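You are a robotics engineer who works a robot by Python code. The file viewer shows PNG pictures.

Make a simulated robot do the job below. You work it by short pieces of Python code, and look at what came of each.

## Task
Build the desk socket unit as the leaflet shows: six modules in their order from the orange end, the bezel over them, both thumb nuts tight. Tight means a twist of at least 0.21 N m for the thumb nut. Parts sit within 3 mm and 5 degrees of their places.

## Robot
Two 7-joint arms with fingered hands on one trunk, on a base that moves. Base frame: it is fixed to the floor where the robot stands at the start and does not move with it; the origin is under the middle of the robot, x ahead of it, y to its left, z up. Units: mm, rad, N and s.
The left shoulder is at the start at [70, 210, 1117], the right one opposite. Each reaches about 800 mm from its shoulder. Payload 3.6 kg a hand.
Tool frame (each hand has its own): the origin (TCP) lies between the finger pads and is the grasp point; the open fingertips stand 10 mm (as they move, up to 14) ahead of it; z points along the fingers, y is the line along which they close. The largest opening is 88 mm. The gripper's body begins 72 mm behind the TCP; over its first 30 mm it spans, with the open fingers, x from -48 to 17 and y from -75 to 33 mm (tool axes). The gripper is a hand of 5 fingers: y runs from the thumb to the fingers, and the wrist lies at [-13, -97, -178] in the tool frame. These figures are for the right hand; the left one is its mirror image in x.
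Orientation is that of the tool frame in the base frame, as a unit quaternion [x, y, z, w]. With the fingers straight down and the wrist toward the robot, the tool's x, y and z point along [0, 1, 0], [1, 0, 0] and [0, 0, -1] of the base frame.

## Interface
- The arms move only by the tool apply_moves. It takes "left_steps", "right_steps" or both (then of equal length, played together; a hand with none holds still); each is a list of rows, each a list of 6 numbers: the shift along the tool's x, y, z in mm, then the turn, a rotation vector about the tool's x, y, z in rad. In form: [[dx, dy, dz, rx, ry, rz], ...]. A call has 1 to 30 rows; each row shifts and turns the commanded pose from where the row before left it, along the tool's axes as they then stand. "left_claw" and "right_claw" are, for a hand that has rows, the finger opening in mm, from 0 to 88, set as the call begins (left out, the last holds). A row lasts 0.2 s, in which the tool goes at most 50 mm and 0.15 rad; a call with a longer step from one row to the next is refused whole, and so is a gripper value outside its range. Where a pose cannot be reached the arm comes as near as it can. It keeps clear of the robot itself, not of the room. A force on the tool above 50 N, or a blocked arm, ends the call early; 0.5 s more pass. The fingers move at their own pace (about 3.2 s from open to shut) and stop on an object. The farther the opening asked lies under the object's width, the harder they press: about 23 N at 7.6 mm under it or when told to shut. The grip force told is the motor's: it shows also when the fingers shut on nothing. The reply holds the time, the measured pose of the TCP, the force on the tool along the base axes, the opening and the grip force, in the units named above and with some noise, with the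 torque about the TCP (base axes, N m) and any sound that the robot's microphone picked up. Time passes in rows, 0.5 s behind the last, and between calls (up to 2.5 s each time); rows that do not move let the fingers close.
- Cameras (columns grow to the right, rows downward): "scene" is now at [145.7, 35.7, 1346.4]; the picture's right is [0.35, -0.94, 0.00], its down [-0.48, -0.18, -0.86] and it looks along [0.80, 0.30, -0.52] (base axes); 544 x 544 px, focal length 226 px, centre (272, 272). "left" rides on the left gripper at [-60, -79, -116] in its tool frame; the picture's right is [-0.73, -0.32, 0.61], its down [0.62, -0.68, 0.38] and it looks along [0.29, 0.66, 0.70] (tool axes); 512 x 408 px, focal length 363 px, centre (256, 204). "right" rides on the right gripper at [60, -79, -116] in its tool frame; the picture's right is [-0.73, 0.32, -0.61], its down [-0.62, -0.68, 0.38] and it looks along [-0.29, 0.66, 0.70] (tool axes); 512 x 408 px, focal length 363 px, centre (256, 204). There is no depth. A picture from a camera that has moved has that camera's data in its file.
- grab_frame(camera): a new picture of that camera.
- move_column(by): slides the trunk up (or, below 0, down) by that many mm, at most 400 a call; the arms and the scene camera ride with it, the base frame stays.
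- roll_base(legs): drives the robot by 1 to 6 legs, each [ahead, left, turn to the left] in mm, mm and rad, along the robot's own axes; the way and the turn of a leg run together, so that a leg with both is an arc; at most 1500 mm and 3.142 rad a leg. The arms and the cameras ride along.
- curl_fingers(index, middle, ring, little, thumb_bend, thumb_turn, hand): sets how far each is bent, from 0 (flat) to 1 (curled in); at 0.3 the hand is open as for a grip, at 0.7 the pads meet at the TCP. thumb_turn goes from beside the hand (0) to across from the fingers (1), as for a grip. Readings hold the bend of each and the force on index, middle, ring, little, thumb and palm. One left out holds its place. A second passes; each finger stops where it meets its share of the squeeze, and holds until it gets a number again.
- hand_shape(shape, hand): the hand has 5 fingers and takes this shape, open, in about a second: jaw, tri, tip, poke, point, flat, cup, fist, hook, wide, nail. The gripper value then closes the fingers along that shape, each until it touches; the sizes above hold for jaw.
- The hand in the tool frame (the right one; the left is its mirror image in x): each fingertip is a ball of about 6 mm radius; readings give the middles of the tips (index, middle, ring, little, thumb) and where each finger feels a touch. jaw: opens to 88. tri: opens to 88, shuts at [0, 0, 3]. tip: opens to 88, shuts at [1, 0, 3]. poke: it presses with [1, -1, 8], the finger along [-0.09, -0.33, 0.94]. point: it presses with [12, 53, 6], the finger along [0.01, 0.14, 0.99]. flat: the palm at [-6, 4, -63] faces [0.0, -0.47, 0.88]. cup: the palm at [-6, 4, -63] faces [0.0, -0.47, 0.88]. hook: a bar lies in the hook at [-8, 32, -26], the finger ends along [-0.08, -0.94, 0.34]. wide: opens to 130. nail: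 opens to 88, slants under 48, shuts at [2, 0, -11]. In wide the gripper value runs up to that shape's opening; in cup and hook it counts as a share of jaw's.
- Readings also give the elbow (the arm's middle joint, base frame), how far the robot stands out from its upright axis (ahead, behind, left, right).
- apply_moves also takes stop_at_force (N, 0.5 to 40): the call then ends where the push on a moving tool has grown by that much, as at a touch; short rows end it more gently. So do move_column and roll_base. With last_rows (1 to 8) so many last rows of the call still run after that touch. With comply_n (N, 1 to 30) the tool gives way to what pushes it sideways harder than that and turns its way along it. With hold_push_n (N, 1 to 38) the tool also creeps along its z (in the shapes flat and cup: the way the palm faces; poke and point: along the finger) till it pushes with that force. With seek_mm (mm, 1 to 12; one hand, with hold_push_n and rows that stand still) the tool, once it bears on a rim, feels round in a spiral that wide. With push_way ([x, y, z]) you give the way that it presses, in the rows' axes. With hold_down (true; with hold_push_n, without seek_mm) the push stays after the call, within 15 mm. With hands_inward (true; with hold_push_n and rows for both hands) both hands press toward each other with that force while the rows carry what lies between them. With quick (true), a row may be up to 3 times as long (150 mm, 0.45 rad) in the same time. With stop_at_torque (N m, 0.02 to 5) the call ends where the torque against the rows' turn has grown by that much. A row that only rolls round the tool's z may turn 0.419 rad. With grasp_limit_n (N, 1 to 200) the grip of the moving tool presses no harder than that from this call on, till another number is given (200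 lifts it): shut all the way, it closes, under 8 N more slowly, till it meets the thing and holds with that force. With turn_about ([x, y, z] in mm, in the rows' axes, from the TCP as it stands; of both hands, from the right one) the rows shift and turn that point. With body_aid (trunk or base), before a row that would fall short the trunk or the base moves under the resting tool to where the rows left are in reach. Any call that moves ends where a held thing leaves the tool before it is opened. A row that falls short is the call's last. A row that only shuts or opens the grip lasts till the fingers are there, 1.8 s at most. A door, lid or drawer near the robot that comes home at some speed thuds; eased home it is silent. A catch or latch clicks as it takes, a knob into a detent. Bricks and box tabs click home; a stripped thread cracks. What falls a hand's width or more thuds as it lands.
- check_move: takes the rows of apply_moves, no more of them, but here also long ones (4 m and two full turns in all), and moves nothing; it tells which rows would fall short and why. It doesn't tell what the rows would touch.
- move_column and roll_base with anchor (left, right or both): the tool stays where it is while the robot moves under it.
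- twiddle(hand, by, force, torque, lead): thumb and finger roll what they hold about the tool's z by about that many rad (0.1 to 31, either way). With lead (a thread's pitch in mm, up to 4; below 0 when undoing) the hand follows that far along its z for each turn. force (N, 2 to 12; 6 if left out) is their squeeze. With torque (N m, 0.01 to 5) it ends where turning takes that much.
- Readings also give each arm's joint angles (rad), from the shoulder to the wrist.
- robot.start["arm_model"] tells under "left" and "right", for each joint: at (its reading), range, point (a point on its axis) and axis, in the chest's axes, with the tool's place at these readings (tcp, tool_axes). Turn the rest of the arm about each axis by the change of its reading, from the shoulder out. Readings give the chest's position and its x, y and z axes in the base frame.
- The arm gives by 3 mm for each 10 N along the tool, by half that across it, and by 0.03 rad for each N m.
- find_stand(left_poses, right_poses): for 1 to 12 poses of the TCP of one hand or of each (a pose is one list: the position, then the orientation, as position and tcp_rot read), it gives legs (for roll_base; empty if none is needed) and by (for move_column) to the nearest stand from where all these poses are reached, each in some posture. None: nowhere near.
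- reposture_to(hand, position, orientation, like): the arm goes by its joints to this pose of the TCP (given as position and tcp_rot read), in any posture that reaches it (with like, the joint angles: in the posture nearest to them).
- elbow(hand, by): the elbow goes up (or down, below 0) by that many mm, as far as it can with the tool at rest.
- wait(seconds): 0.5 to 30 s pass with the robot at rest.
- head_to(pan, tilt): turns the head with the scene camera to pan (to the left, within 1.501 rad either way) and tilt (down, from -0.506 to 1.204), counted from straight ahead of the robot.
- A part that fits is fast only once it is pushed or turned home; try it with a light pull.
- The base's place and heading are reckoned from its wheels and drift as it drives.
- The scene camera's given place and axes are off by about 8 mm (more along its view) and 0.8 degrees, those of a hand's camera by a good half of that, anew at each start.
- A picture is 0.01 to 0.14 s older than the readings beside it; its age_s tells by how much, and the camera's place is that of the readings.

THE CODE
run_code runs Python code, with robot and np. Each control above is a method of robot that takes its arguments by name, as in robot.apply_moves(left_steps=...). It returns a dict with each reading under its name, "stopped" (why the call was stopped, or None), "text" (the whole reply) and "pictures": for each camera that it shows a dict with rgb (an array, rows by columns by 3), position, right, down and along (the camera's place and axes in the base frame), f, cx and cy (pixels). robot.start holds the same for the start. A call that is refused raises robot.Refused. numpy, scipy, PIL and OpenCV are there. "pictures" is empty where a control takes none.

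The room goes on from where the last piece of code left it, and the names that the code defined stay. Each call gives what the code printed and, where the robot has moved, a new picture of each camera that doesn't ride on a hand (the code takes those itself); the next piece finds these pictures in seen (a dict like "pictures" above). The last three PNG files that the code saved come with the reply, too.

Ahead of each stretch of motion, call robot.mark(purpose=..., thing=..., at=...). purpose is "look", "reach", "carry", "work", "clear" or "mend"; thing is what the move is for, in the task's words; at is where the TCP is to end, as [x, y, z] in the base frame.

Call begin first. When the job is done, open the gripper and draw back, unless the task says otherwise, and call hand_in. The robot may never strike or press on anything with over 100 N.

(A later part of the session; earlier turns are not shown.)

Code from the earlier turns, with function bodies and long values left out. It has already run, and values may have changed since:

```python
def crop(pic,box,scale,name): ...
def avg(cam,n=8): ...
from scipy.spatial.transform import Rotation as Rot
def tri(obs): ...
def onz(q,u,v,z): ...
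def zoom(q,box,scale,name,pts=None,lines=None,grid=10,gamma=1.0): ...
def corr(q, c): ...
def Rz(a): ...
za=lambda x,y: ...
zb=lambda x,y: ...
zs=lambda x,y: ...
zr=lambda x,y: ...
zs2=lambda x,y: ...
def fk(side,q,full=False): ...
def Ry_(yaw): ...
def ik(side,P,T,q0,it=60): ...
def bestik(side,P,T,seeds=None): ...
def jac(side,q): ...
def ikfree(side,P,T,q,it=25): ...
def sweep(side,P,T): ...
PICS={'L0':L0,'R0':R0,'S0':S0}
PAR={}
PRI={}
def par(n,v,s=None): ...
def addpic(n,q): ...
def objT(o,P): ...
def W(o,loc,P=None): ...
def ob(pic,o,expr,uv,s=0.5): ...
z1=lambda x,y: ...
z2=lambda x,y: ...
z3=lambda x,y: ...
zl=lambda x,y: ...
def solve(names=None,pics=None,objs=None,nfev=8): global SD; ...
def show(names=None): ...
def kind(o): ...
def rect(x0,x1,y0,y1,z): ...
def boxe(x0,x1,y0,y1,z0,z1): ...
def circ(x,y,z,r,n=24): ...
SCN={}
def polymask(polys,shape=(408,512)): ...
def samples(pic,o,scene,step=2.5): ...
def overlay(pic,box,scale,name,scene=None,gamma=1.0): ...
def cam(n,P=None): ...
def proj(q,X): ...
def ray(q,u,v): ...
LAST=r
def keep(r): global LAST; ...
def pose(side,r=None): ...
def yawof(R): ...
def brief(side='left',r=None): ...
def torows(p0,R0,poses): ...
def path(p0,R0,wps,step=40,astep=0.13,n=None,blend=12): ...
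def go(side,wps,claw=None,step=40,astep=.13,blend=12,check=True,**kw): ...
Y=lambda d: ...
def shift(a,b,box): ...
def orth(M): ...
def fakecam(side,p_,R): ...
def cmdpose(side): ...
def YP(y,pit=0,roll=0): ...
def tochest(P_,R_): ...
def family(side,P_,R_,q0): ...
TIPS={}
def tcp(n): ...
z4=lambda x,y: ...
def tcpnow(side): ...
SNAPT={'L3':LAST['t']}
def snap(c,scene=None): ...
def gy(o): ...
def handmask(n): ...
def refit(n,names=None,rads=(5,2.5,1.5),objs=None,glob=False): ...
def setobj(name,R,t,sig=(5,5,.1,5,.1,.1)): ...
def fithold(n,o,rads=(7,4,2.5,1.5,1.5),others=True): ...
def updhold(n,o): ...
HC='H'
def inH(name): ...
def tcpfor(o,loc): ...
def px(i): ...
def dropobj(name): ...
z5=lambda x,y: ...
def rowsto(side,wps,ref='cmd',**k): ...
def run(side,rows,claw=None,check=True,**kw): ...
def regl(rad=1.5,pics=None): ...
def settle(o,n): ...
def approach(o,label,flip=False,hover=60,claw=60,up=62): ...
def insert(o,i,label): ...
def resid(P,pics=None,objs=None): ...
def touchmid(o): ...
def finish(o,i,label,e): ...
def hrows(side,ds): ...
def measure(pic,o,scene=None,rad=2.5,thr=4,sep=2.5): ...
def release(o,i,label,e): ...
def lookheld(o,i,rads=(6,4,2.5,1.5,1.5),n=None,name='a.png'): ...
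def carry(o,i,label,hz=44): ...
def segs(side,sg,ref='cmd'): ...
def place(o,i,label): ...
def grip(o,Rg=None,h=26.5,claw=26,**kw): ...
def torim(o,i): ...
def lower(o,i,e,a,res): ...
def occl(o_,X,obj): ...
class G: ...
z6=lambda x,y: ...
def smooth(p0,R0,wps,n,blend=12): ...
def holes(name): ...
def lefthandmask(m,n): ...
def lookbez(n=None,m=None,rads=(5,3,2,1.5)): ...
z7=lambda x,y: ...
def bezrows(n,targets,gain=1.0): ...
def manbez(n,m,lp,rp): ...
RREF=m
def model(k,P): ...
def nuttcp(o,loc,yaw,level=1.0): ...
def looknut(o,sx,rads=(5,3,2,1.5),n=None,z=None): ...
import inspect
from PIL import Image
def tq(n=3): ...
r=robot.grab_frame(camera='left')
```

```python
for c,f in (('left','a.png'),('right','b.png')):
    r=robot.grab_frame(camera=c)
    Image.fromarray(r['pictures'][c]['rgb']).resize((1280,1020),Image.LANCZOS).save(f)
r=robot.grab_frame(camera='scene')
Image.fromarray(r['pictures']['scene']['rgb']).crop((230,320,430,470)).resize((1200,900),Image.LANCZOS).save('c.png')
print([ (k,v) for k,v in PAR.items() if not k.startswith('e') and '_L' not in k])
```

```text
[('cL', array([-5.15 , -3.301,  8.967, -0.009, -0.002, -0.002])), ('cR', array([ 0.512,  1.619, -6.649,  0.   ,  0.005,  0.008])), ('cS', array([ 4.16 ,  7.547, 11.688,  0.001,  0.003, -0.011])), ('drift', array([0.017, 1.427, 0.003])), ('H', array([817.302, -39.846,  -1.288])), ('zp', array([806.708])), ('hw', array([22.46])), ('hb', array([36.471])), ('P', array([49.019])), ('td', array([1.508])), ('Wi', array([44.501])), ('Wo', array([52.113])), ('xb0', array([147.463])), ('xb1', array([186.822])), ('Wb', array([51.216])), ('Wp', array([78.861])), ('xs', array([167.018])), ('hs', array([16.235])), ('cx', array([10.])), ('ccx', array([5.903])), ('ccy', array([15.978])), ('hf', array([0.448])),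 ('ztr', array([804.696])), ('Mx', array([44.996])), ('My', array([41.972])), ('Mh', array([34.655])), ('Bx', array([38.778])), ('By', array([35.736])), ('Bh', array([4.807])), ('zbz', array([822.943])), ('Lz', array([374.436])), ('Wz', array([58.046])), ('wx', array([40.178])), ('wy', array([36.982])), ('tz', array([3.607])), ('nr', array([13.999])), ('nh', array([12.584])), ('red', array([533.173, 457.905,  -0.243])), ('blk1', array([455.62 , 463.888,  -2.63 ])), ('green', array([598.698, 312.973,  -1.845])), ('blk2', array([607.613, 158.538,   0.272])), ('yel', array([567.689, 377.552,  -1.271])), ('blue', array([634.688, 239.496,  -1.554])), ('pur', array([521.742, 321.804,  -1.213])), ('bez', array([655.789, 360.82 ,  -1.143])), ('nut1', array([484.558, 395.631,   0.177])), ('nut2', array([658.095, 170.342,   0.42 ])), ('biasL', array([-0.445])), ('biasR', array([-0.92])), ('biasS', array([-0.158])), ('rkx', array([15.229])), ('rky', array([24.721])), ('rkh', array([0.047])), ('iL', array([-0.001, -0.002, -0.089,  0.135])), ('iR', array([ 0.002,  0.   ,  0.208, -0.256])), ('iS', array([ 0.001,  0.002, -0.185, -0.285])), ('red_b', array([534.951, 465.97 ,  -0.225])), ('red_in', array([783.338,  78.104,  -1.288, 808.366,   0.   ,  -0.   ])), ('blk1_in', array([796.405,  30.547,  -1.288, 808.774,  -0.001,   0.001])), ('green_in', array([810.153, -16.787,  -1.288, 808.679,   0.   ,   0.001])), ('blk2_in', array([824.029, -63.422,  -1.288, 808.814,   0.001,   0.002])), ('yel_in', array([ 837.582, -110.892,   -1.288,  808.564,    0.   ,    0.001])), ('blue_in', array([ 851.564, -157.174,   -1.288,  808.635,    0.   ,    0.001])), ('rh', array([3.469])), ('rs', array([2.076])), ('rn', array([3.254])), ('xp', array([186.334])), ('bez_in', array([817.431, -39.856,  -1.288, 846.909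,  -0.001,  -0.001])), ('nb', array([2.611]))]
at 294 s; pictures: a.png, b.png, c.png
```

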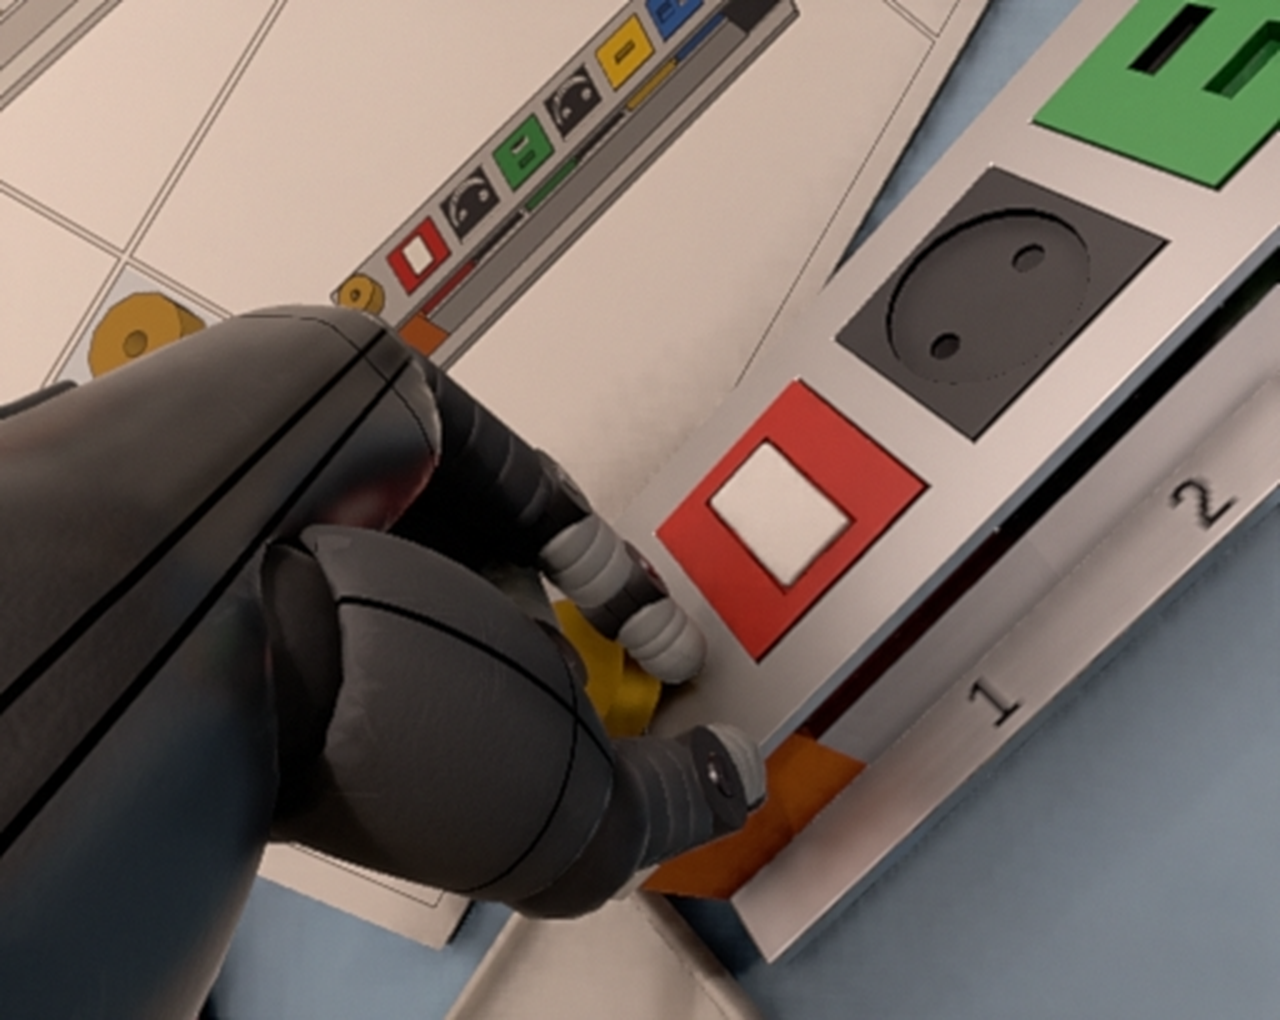

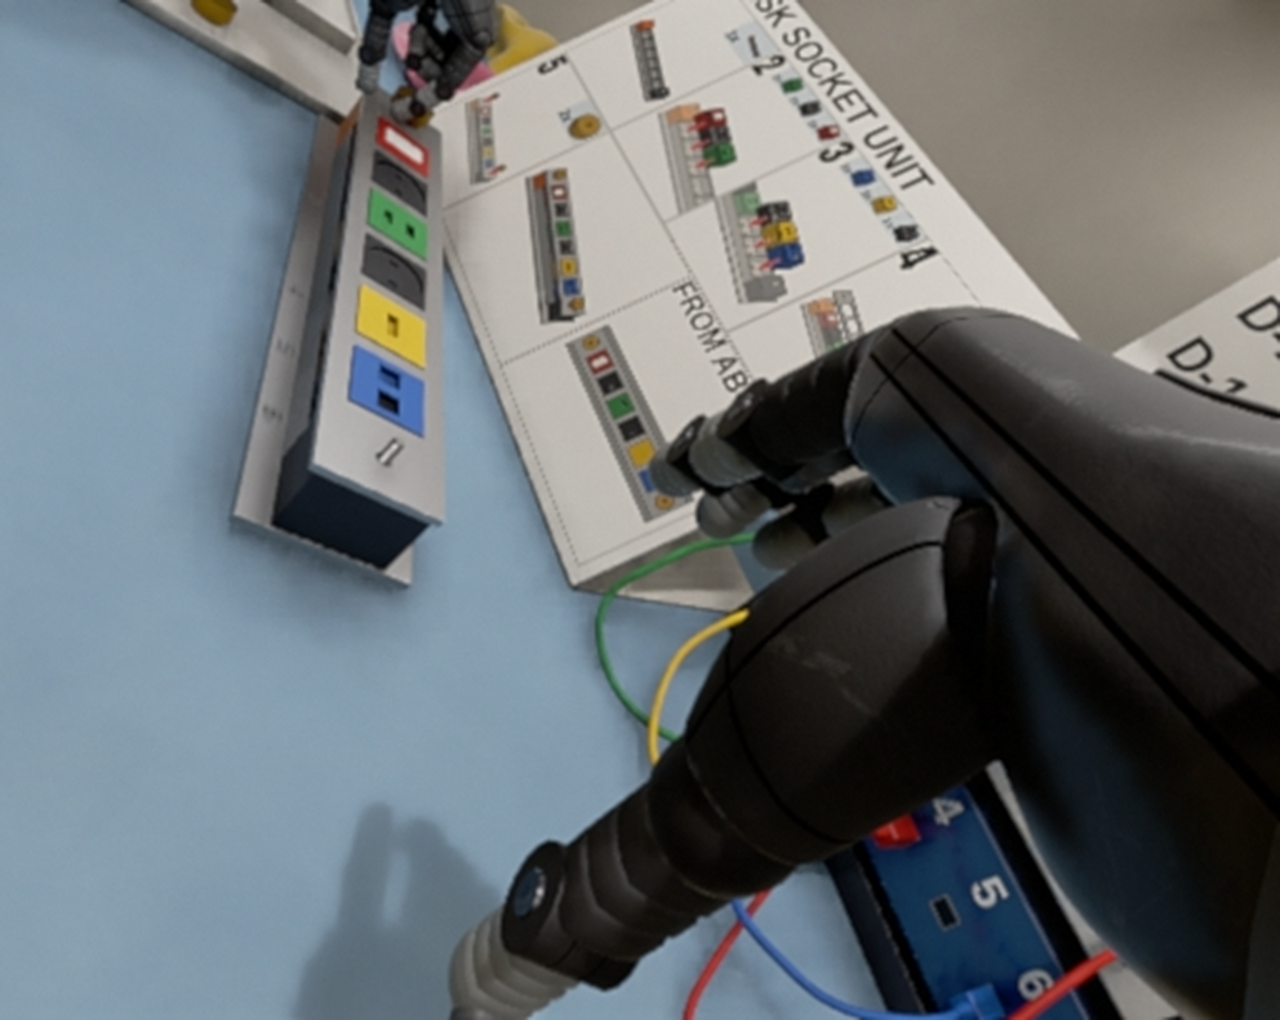

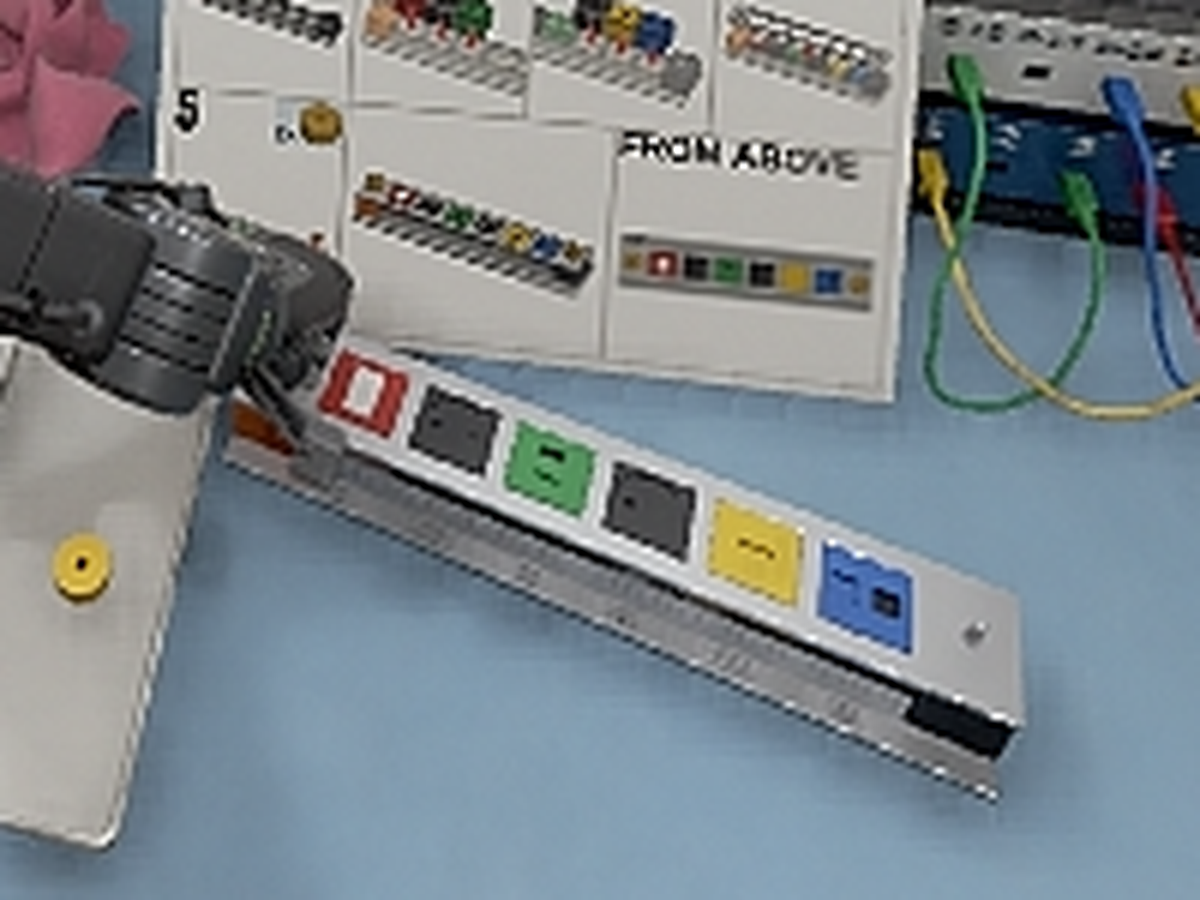

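```python
from scipy.optimize import least_squares
ASM=['H','red_in','blk1_in','green_in','blk2_in','yel_in','blue_in','bez_in']
_objT0=objT
RH0,TH0=_objT0('H',PAR)
PAR['G']=np.zeros(6);PRI['G']=(np.zeros(6),np.array([50,50,50,.5,.5,.5]))
def objT(o,P):
    R,t=_objT0(o,P)
    if o in ASM:
        g=P['G'];Rg=RH0@Rz(g[5])@Rot.from_rotvec([g[3],g[4],0]).as_matrix()@RH0.T
        return Rg@R,TH0+RH0@g[:3]+Rg@(t-TH0)
    return R,t
nL=snap('L',ASM);nR=snap('R',ASM);nS=snap('S',ASM)
print(nL,nR,nS,[(k,PAR[k]) for k in PAR if k.startswith('eR')][-4:],PAR['eL60'],PAR['eL59'])
pts=[(nR,(313,463),(187.2,-29,40.3)),(nR,(443,520),(187.2,29,40.3)),(nR,(233,517),(186.3,-39.4,0)),(nR,(410,583),(186.3,39.4,0)),
(nL,(655,533),(-141.9,17.9,41.2)),(nL,(798,378),(-103.1,17.9,41.2)),(nL,(928,485),(-103.1,-17.9,41.2)),(nL,(757,660),(-141.9,-17.9,41.2)),(nL,(768,962),(-186.3,-39.4,0))]
def rr(g):
    P=dict(PAR);P['G']=g
    return np.concatenate([proj(cam(n),W('H',X,P))-np.array(uv)/2.5 for n,uv,X in pts])
s=least_squares(rr,np.zeros(6));print(s.x[:3],np.degrees(s.x[3:]),s.fun)
PAR['G']=s.x
def fitG(ns,rads=(3,2,1.5),names=('G',)):
    for rad in rads:
        for n in ns:
            for o in SCN[n]:
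                if o in ASM: measure(n,o,rad=rad)
        res=solve(list(names)+['e'+n for n in ns],pics=list(ns),nfev=6)
    print('G',PAR['G'][:3],np.degrees(PAR['G'][3:]),res,[PAR['e'+n][:3] for n in ns])
fitG([nL,nR])
for X in [(-186,39.4,-2),(-186,-39.4,-2),(186,39.4,-2),(186,-39.4,-2)]: print(X,W('H',X))
p_,R=tcp(nL);print('nut in tool',R.T@(W('H',(-167,0,48))-p_))
overlay(nL,(0,0,512,408),2.5,'a.png');overlay(nR,(40,0,260,260),4,'b.png')
```

```text
L66 R17 S3 [('eR14', array([ 0.293, -0.366,  0.809, -0.   , -0.   , -0.001])), ('eR15', array([ 0.284, -0.386,  0.801, -0.   , -0.   , -0.001])), ('eR16', array([ 1.548,  0.789,  0.165,  0.002, -0.003, -0.005])), ('eR17', array([0., 0., 0., 0., 0., 0.]))] [ 0.705  0.22   0.297 -0.     0.     0.001] [ 0.216  0.699  0.515  0.001 -0.001  0.001]
[-13.835  10.211  -0.322] [ 0.604  0.315 -4.191] [-0.654  0.261 -0.007  1.111  0.691 -1.392  0.335  0.096  0.243 -0.619 -0.358 -0.194  0.069  0.458  0.131  0.275  0.008  0.036]
G [-13.514   9.972  -0.022] [-0.01   0.064 -4.063] (np.float64(1.0287236438331189), np.float64(0.3872130540474972), 1983) [array([ 0.713, -0.036, -0.161]), array([ 0.428, -0.382,  0.451])]
(-186, 39.4, -2) [822.519 166.042 804.888]
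(-186, -39.4, -2) [745.481 149.474 804.902]
(186, 39.4, -2) [ 900.733 -197.642  804.471]
(186, -39.4, -2) [ 823.695 -214.21   804.485]
nut in tool [17.24  17.707  3.108]
at 294 s; pictures: a.png, b.png
```

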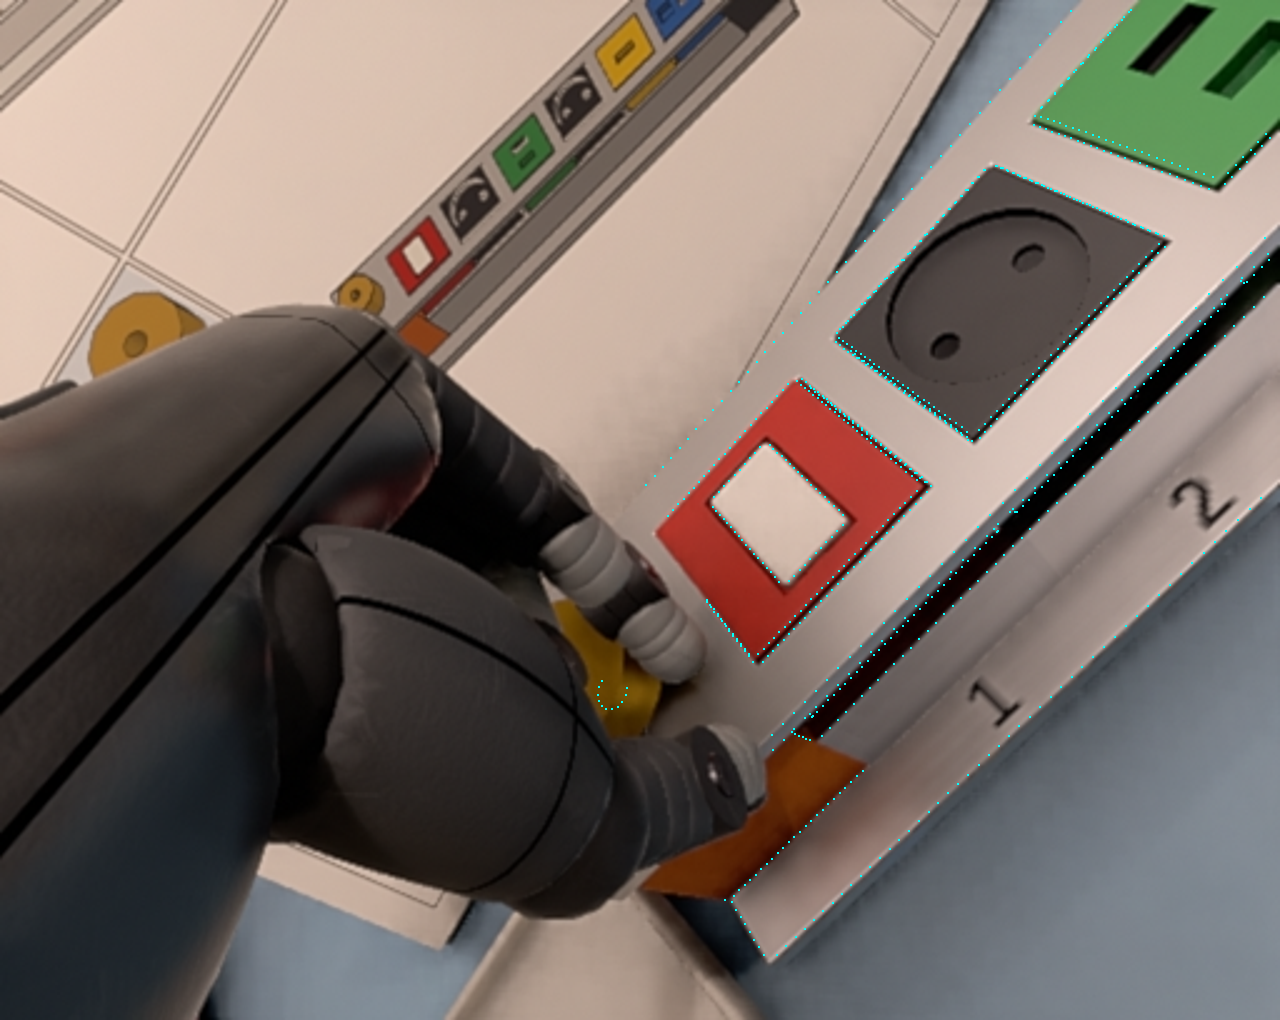

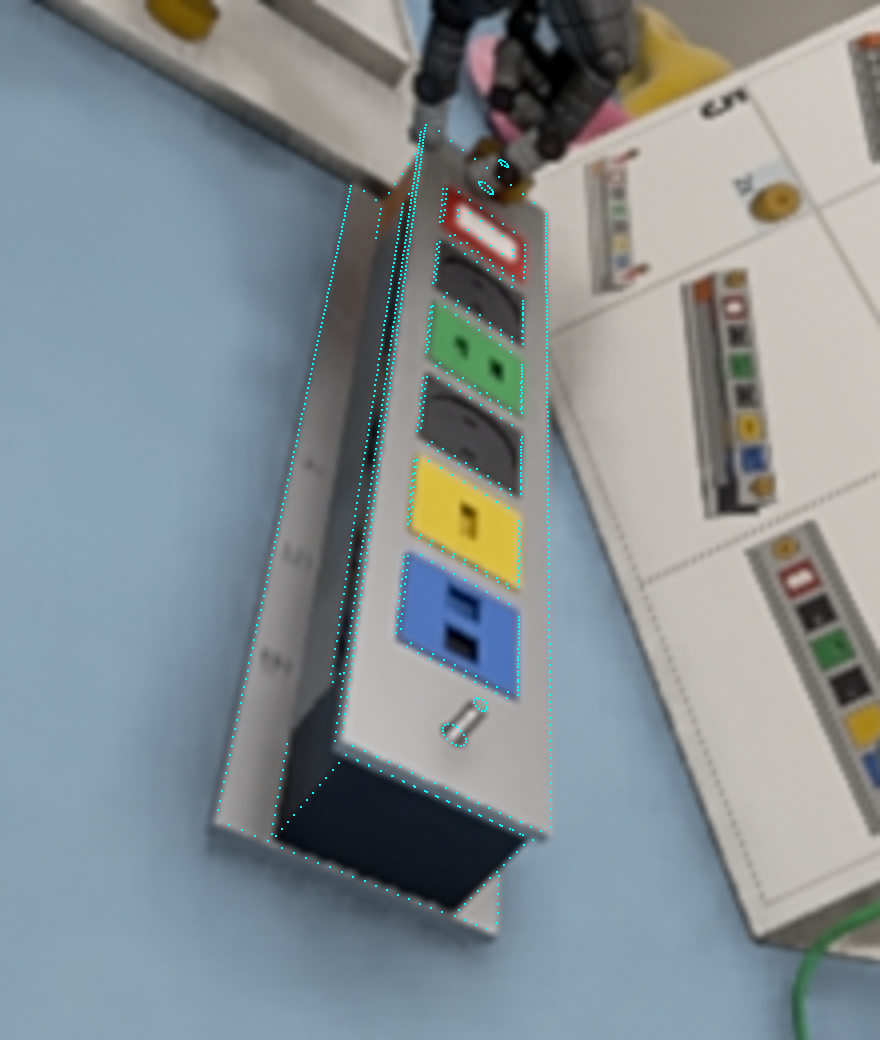

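```python
print(type(RREF))
ref=RREF['rgb'] if isinstance(RREF,dict) else (PICS[RREF]['rgb'] if isinstance(RREF,str) else RREF)
now=PICS[nR]['rgb']
import cv2
def shiftof(a,b,box):
    x0,y0,x1,y1=box
    A=cv2.cvtColor(a.astype(np.uint8),cv2.COLOR_RGB2GRAY).astype(np.float32);B=cv2.cvtColor(b.astype(np.uint8),cv2.COLOR_RGB2GRAY).astype(np.float32)
    Wm=np.array([[1,0,x0],[0,1,y0]],np.float32)
    c,Wm=cv2.findTransformECC(A[y0:y1,x0:x1],B,Wm,cv2.MOTION_TRANSLATION,(3,100,1e-6),None,3)
    return Wm[:,2]-[x0,y0],round(c,3)
for nm,b in dict(tray=(62,1,125,30),leafletfar=(185,20,245,80),leafletnear=(215,130,255,230),patch=(330,330,400,400)).items():
    print(nm,shiftof(ref,now,b))
im=Image.new('RGB',(1280,1000))
im.paste(Image.fromarray(ref.astype(np.uint8)).crop((50,0,260,82)).resize((1280,500),Image.BICUBIC),(0,0))
im.paste(Image.fromarray(now.astype(np.uint8)).crop((50,0,260,82)).resize((1280,500),Image.BICUBIC),(0,500));im.save('a.png')
q=cam(nL)
for nm,uv in dict(trayc=(625,890),tray1=(720,1018),tray2=(450,1018),tray3=(510,915),leafc=(445,947),leaf2=(835,280),leaf3=(992,2)).items():
    X=onz(q,np.array(uv)/2.5,806) if len(inspect.signature(onz).parameters)==3 else onz(q,uv[0]/2.5,uv[1]/2.5,806)
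    Rh,th=objT('H',PAR);print(nm,X,Rh.T@(X-th))
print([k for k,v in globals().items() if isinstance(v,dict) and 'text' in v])
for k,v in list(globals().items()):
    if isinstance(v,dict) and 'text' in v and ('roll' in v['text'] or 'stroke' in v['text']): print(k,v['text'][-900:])
```

```text
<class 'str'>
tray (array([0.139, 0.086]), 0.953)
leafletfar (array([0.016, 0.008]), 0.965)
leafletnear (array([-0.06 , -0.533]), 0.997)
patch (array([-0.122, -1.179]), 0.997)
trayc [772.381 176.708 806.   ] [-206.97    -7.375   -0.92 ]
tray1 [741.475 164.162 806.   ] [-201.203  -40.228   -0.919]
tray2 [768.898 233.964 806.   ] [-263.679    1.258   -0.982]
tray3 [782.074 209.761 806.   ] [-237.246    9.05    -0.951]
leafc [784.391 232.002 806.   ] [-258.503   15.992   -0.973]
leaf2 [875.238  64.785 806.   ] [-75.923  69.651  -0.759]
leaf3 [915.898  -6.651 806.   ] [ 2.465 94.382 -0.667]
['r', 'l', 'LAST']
at 294 s; pictures: a.png
```

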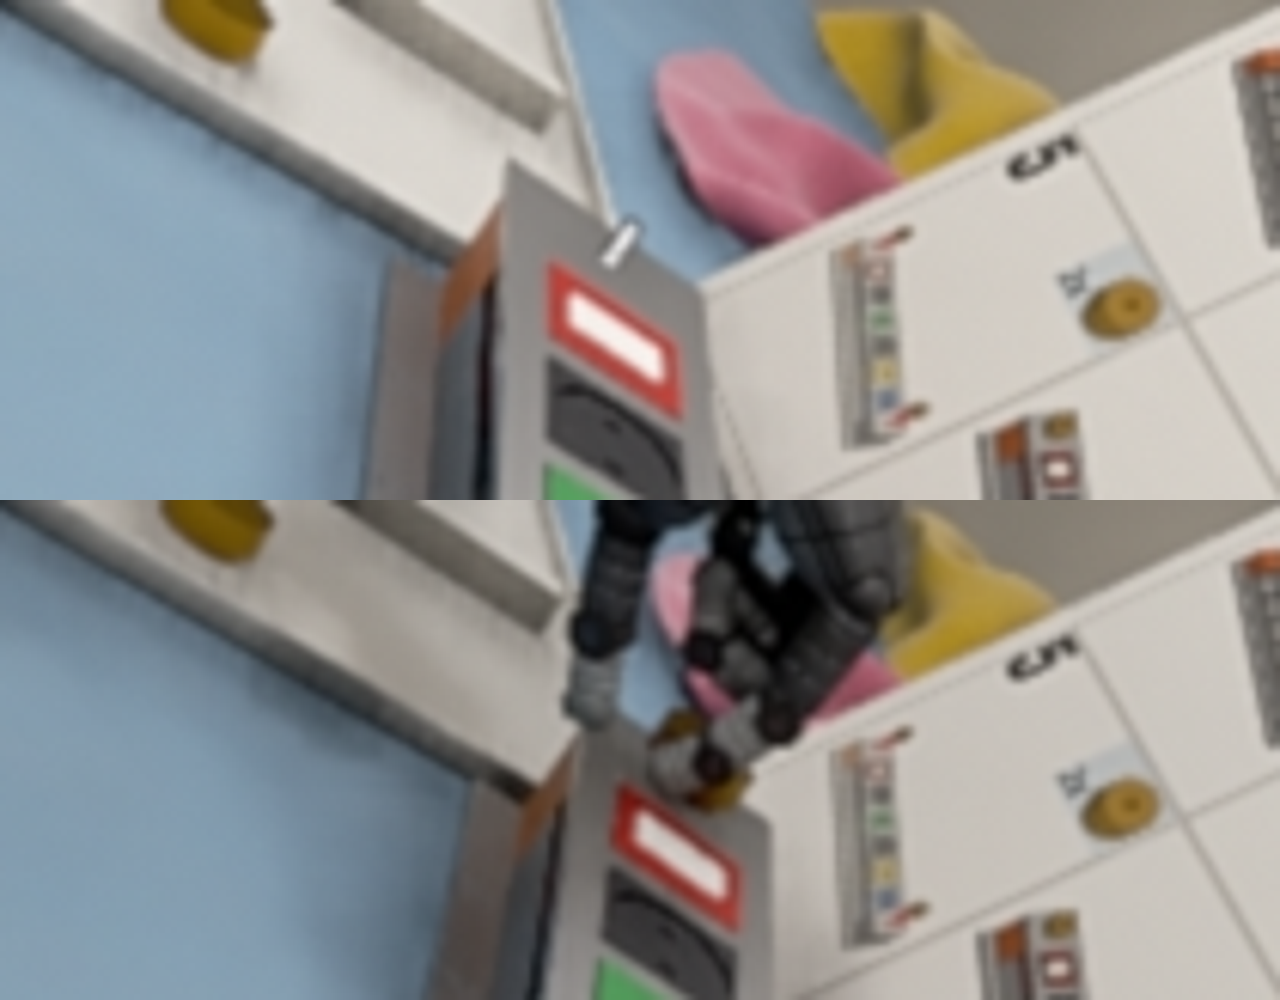

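```python
for n in ['L54','L55','L56','L57','L58','L59','L60','L61','L62','L63','L64']:
    p_,R=tcp(n);c=R.T@(W('nut1_'+n,(0,0,6))-p_)
    print(n,'yaw',round(yawof(R),1),'nut in tool',c,'flat',((np.degrees(PAR['nut1_'+n][2])+15)%30).round(1),'idx',TIPS[n][0],'th',TIPS[n][4],'e',PAR['e'+n][:3])
for j in robot.start['arm_model']['right']['joints'] if 'joints' in robot.start['arm_model']['right'] else [robot.start['arm_model']['right']]: print(j)
```

```text
L54 yaw 24.9 nut in tool [-1.813  0.335  4.234] flat 25.3 idx [ 0.6 17.1  3.4] th [  0.4 -17.5   2.2] e [-0.308  0.269  0.755]
L55 yaw 25.0 nut in tool [-1.547  0.083  3.955] flat 24.5 idx [ 0.6 17.1  3.4] th [  0.3 -18.1   2.3] e [-0.288 -0.034 -0.261]
L56 yaw 20.3 nut in tool [-1.978  0.091  4.115] flat 21.9 idx [ 0.6 17.1  3.4] th [ -0.3 -17.9   1.5] e [0.327 0.658 0.712]
L57 yaw 20.3 nut in tool [-1.918 -0.387  3.75 ] flat 21.0 idx [ 0.6 17.1  3.4] th [  0.1 -17.7   2.4] e [ 0.256  0.244 -0.203]
L58 yaw 20.3 nut in tool [-1.437 -0.79   3.479] flat 16.7 idx [-1.6 16.2  2.5] th [  0.4 -19.2   1.5] e [0.766 0.317 0.134]
L59 yaw 20.3 nut in tool [-1.334 -0.907  3.914] flat 7.4 idx [-1.3 20.3  3.2] th [  0.9 -22.2   1.7] e [0.216 0.699 0.515]
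L60 yaw 45.4 nut in tool [-0.646  0.176  3.409] flat 26.0 idx [-0.6 22.7  2.9] th [ -3.5 -24.3   2.7] e [0.705 0.22  0.297]
L61 yaw 5.6 nut in tool [-0.435  0.262  4.746] flat 12.0 idx [-0.7 17.2  2.9] th [ -0.7 -17.    1.7] e [1.01  0.034 0.005]
L62 yaw -6.6 nut in tool [ 4.736 -0.201  4.793] flat 9.9 idx [-0.9 14.9  2.9] th [ -0.1 -16.3   2. ] e [ 1.404  0.525 -0.856]
L63 yaw 34.1 nut in tool [0.814 3.128 4.955] flat 8.9 idx [-0.2 24.5  3.3] th [ -0.2 -25.1   2.5] e [ 0.697  0.828 -1.086]
L64 yaw 12.2 nut in tool [ 0.823 -0.245  3.757] flat 9.8 idx [-0.2 16.5  3. ] th [ -5.6 -16.2   2.2] e [ 2.483  0.334 -0.357]
{'at': [1.81043, 0.61732, -1.58301, 1.80886, -1.95599, 1.41197, -1.91777], 'range': [[-1.15192, 2.96706], [-0.40143, 2.56563], [-2.56563, 2.56563], [0.03491, 2.51327], [-2.86234, 2.86234], [-1.41372, 1.41372], [-3.00197, 3.00197]], 'point': [[67.6, -143.4, 0.2], [67.6, -211.4, 0.1], [140.5, -264.7, 18.0], [326.9, -365.3, 63.5], [386.9, -289.5, 77.2], [458.7, -105.5, 92.6], [491.9, -105.5, 48.8]], 'axis': [[0.0, -1.0, -0.001], [0.2394, 0.0009, -0.9709], [0.7917, -0.579, 0.1947], [-0.2325, 0.0091, 0.9726], [0.3622, 0.9288, 0.0779], [-0.7491, 0.3398, -0.5686], [0.6049, 0.0012, -0.7963]], 'slides': [False, False, False, False, False, False, False], 'tcp': [556.2, -92.7, -84.8], 'tool_axes': [[-0.001, 1.0, 0.0007], [1.0, 0.001, 0.0039], [0.0039, 0.0007, -1.0]]}
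at 294 s; pictures: none, as the robot has not moved
```

```python
PAR['G'][2:5]=0;PRI['G']=(np.zeros(6),np.array([50,50,.01,1e-5,1e-5,.5]))
fitG([nL,nR],rads=(2,1.5))
tgt=W(HC,(-167,0,69))
robot.mark(purpose='mend',thing='thumb nut at the orange end',at=[float(x) for x in W(HC,(-167,0,52.5))])
run('left',[[-2,-1,-1,0,0,0],[-1,0,-7,0,0,0],[1,1,-10,0,0,0]],check=False)
rows=segs('left',[([(tgt,Y(8))],dict(n=4))],ref=0.5)
run('left',rows,claw=40)
n=snap('L',ASM);m=snap('R',ASM);fitG([n,m],rads=(6,3,2,1.5))
looknut('nut1',-1,z=41.8,n=n)
```

```text
G [-13.266   9.957  -0.   ] [-0.     0.    -4.078] (np.float64(1.0298399260590196), np.float64(0.39109221617749323), 1985) [array([ 0.875, -0.097, -0.113]), array([ 0.539, -0.59 ,  0.466])]
t=295.5 left p=[769.9 123.1 875.9] yaw=2.1 z=[ 0.  0. -1.] F=[0.4, 0.6, 0.5] T=[-0.02, -0.01, -0.01] gap=10.0 grip=0.0 ff=[0.0, 0.0, 0.0, 0.0, 0.1, 0.0] stop=None
   tips [[0.4, 12.9, 4.5], [6.6, -3.9, -39.8], [20.8, -6.6, -46.9], [31.0, -6.6, -51.8], [0.1, -10.6, 3.1]] q [1.379, 0.628, -2.124, 1.576, 0.511, -0.628, 1.473]
   extra {"left joints allow a turn about the tool's z of": [1.92, -2.094]}
t=296.7 left p=[786.8 137.6 875.4] yaw=7.9 z=[-0.     0.003 -1.   ] F=[0.5, 0.9, -0.2] T=[0.0, 0.0, 0.0] gap=38.6 grip=0.2 ff=[0.0, 0.1, 0.0, 0.0, 0.0, 0.0] stop=None
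   tips [[0.1, 25.8, 4.1], [6.6, -3.9, -39.8], [20.8, -6.6, -46.9], [31.0, -6.6, -51.8], [0.2, -27.0, 2.8]] q [1.368, 0.606, -2.101, 1.497, 0.56, -0.656, 1.492]
   extra {"left joints allow a turn about the tool's z of": [0.524, -1.92]}
G [-13.729   9.324  -0.   ] [-0.     0.    -4.127] (np.float64(0.7898547303581899), np.float64(0.3573058101085499), 1793) [array([-0.217,  0.366,  0.039]), array([ 0.577, -0.024, -0.502])]
hold nut1 [ 0.08  0.99 26.96] rot deg [  0.06   0.15 -72.61] sd [0.2   0.194 0.017 0.32  0.007 0.008]
  NUT L67 [  0.64   0.35 789.  ] base [ 0.053 -0.032 41.756] top [ 0.114 -0.015 54.341] top on axis 54.23 lean [0.279 0.077] yaw 20.6 tcp [ 0.148 -1.049 68.719] true-cmd [-0.917 -2.597  0.379] e [-0.2    0.36   0.024  0.001 -0.002 -0.   ]
at 297 s; pictures: scene, a.png
```

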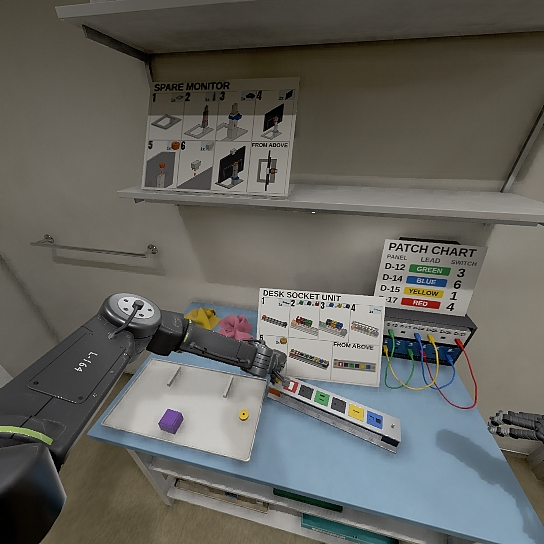

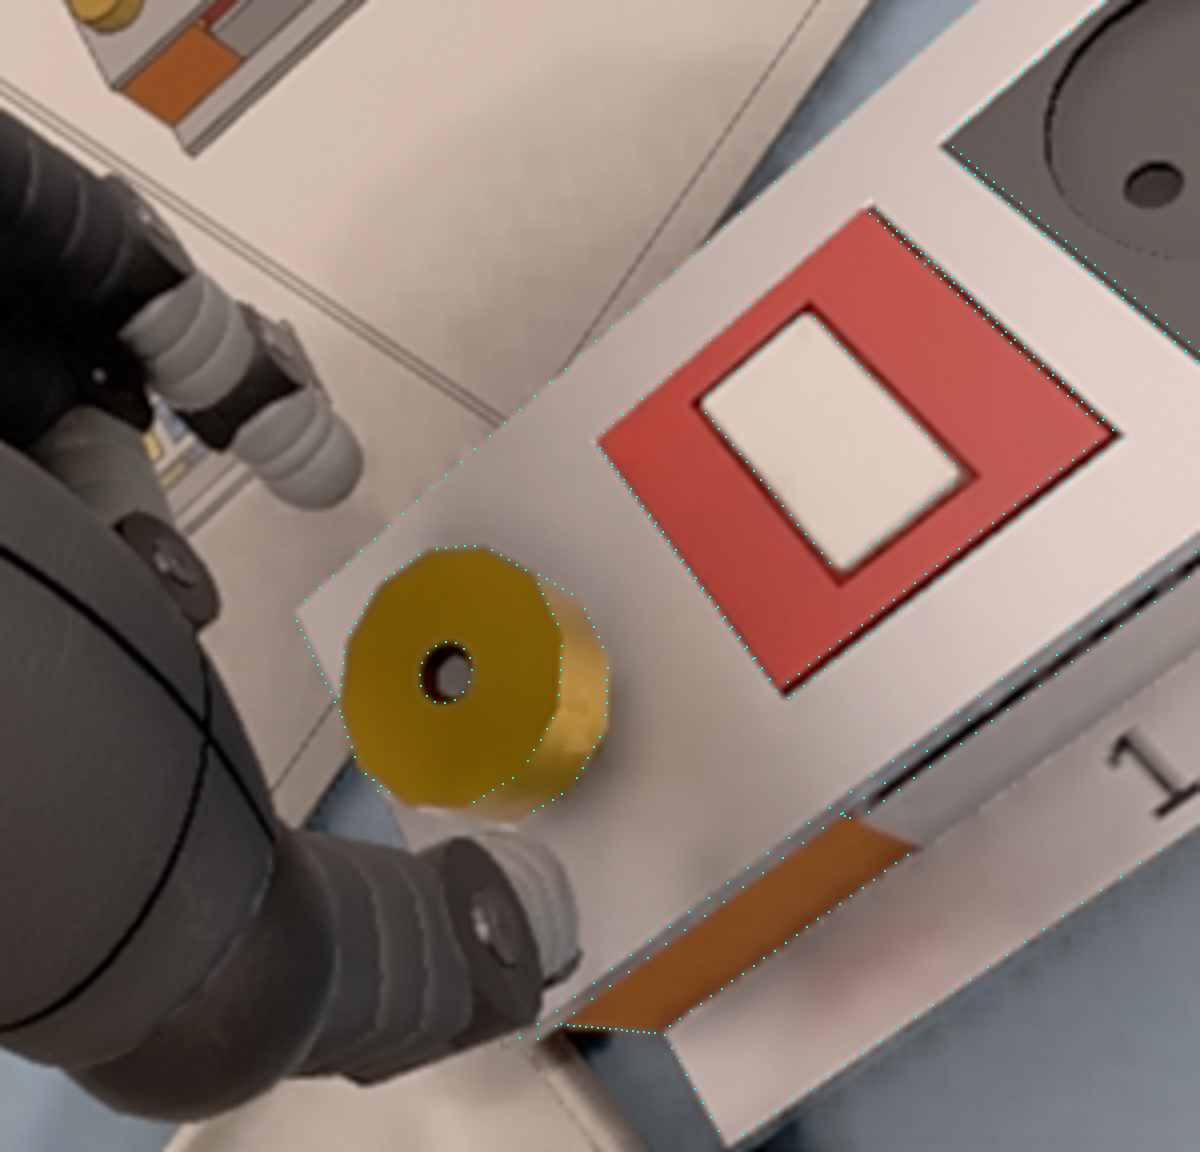

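```python
robot.mark(purpose='work',thing='thumb nut at the orange end',at=[float(x) for x in W(HC,(-167,0,52.5))])
R=Y(35);tgt=W(HC,(-167,0,52.3))+R@np.array([0.8,0.3,0])
rows=segs('left',[([(tgt,R)],dict(n=4))],ref=0.8)
run('left',rows,claw=37)
looknut('nut1',-1,z=41.8);
```

```text
Traceback (most recent call last):
  File "code94", line 4, in <module>
    run('left',rows,claw=37)
    ~~~^^^^^^^^^^^^^^^^^^^^^
  File "code29", line 19, in run
    r=keep(robot.apply_moves(**a,**kw));brief(side);return r
           ~~~~~~~~~~~~~~~~~^^^^^^^^^^
Refused: row 2 steps farther than a row can; nothing moved
at 297 s; pictures: scene
```

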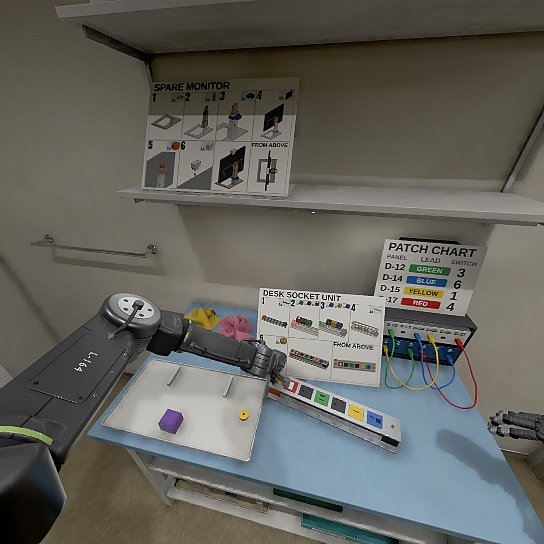

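```python
rows=segs('left',[([(tgt,R)],dict(n=6))],ref=0.8)
run('left',rows,claw=37)
looknut('nut1',-1,z=41.8);
```

```text
t=298.3 left p=[789.5 139.4 860.6] yaw=35.0 z=[-0.005 -0.004 -1.   ] F=[-0.6, 0.5, 0.5] T=[-0.02, -0.01, 0.03] gap=36.0 grip=0.0 ff=[0.1, 0.0, 0.0, 0.0, 0.0, 0.1] stop=None
   tips [[0.3, 24.3, 4.3], [6.6, -3.9, -39.8], [20.8, -6.6, -46.9], [31.0, -6.6, -51.8], [0.5, -25.2, 2.3]] q [1.264, 0.504, -1.988, 1.422, 0.576, -1.005, 1.827]
   extra {"left joints allow a turn about the tool's z of": [1.047, -1.396]}
hold nut1 [ 0.95 -0.36 11.16] rot deg [ -0.25   0.21 -45.52] sd [0.152 0.263 0.017 0.339 0.006 0.01 ]
  NUT L68 [  0.83   0.31 685.  ] base [ 0.191 -0.177 42.036] top [ 0.182 -0.125 54.62 ] top on axis 54.34 lean [-0.038  0.24 ] yaw 20.5 tcp [ 0.854  0.573 53.192] true-cmd [ 0.63  -1.348  0.89 ] e [ 0.302  1.16  -0.073 -0.003 -0.    -0.001]
at 298 s; pictures: scene, a.png
```

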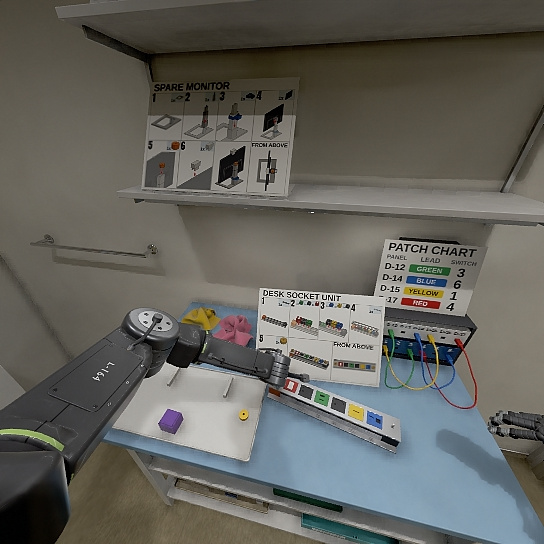

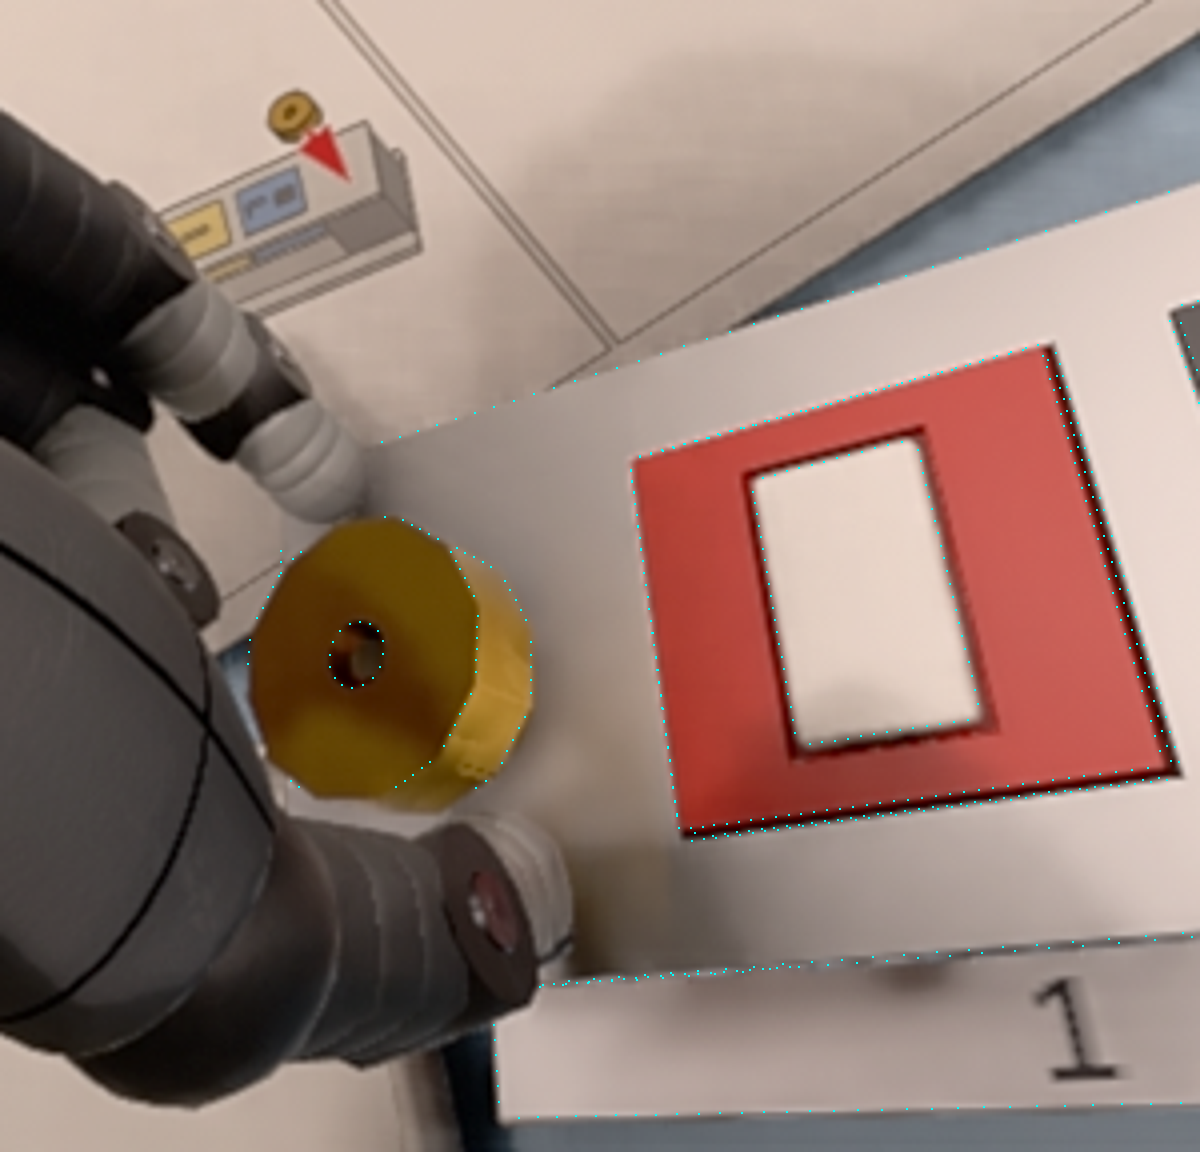

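```python
run('left',[[1.3,0,0.5,0,0,0]],claw=32,check=False,grasp_limit_n=200)
r=keep(robot.twiddle(hand='left',by=1.5,force=12,torque=0.26,lead=1.0));TW=r;brief('left')
print([l for l in r['text'].split('\n') if not l.startswith(('left_','right_'))])
n=snap('L',ASM);m=snap('R',ASM);fitG([n,m],rads=(6,3,2,1.5))
looknut('nut1',-1,z=41.8,n=n);
```

```text
t=299.1 left p=[787.8 140.5 858.3] yaw=35.0 z=[-0.005 -0.006 -1.   ] F=[-0.5, -0.5, -0.3] T=[0.02, -0.01, -0.01] gap=31.4 grip=0.0 ff=[0.1, 0.2, 0.0, 0.0, 0.1, 0.0] stop=None
   tips [[-0.2, 22.3, 3.2], [6.6, -3.9, -39.8], [20.9, -5.6, -46.5], [31.0, -6.6, -51.8], [-0.5, -21.6, 3.4]] q [1.26, 0.506, -1.988, 1.419, 0.572, -1.0, 1.826]
   extra {"left joints allow a turn about the tool's z of": [2.094, -1.396]}
t=323.3 left p=[787.2 141.  861. ] yaw=35.8 z=[-0.005 -0.002 -1.   ] F=[-1.0, 0.1, 0.2] T=[0.0, 0.04, 0.01] gap=43.4 grip=0.1 ff=[0.0, 0.0, 0.1, 0.1, 0.0, 0.0] stop=the twist at the wrist rose to the torque asked for
   tips [[0.3, 26.9, 3.0], [6.6, -3.9, -39.8], [21.4, -6.0, -47.0], [31.0, -6.6, -51.8], [0.1, -28.8, 3.5]] q [1.248, 0.511, -1.963, 1.422, 0.571, -1.025, 1.817]
   extra {'fingers rolled': 1.274, 'strokes': 5}
['t: 323.3', 'trunk travel left (down, up): [-839.0, 101.0]', 'robot x, y, heading: [273.3, -165.2, 0.262]', 'stands out: [622.0, 267.0, 412.0, 564.0]', 'chest position: [277.8, -168.9, 1302.8]', 'chest axes: [[0.9653, 0.2611, -0.003], [-0.2611, 0.9653, 0.001], [0.0031, -0.0002, 1.0]]', 'head pan, tilt: [0.356, 0.541]', 'fingers rolled: 1.274', 'strokes: 5', 'stopped: the twist at the wrist rose to the torque asked for']
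G [-14.262   9.612   0.   ] [ 0.    0.   -4.16] (np.float64(0.8434750827075489), np.float64(0.3508185888388457), 1666) [array([0.606, 0.478, 0.473]), array([ 0.577, -0.364, -0.132])]
hold nut1 [-1.11  0.22 10.94] rot deg [ -0.23  -0.16 -44.17] sd [0.093 0.196 0.013 0.234 0.005 0.006]
  NUT L69 [  0.66   0.3  689.  ] base [ 0.209 -0.171 42.042] top [ 0.202 -0.136 54.627] top on axis 54.32 lean [-0.03  0.16] yaw 19.9 tcp [-0.731 -0.735 52.988] true-cmd [ 0.121 -0.595 -1.444] e [ 0.607  0.479  0.48  -0.     0.    -0.   ]
at 323 s; pictures: scene, a.png
```

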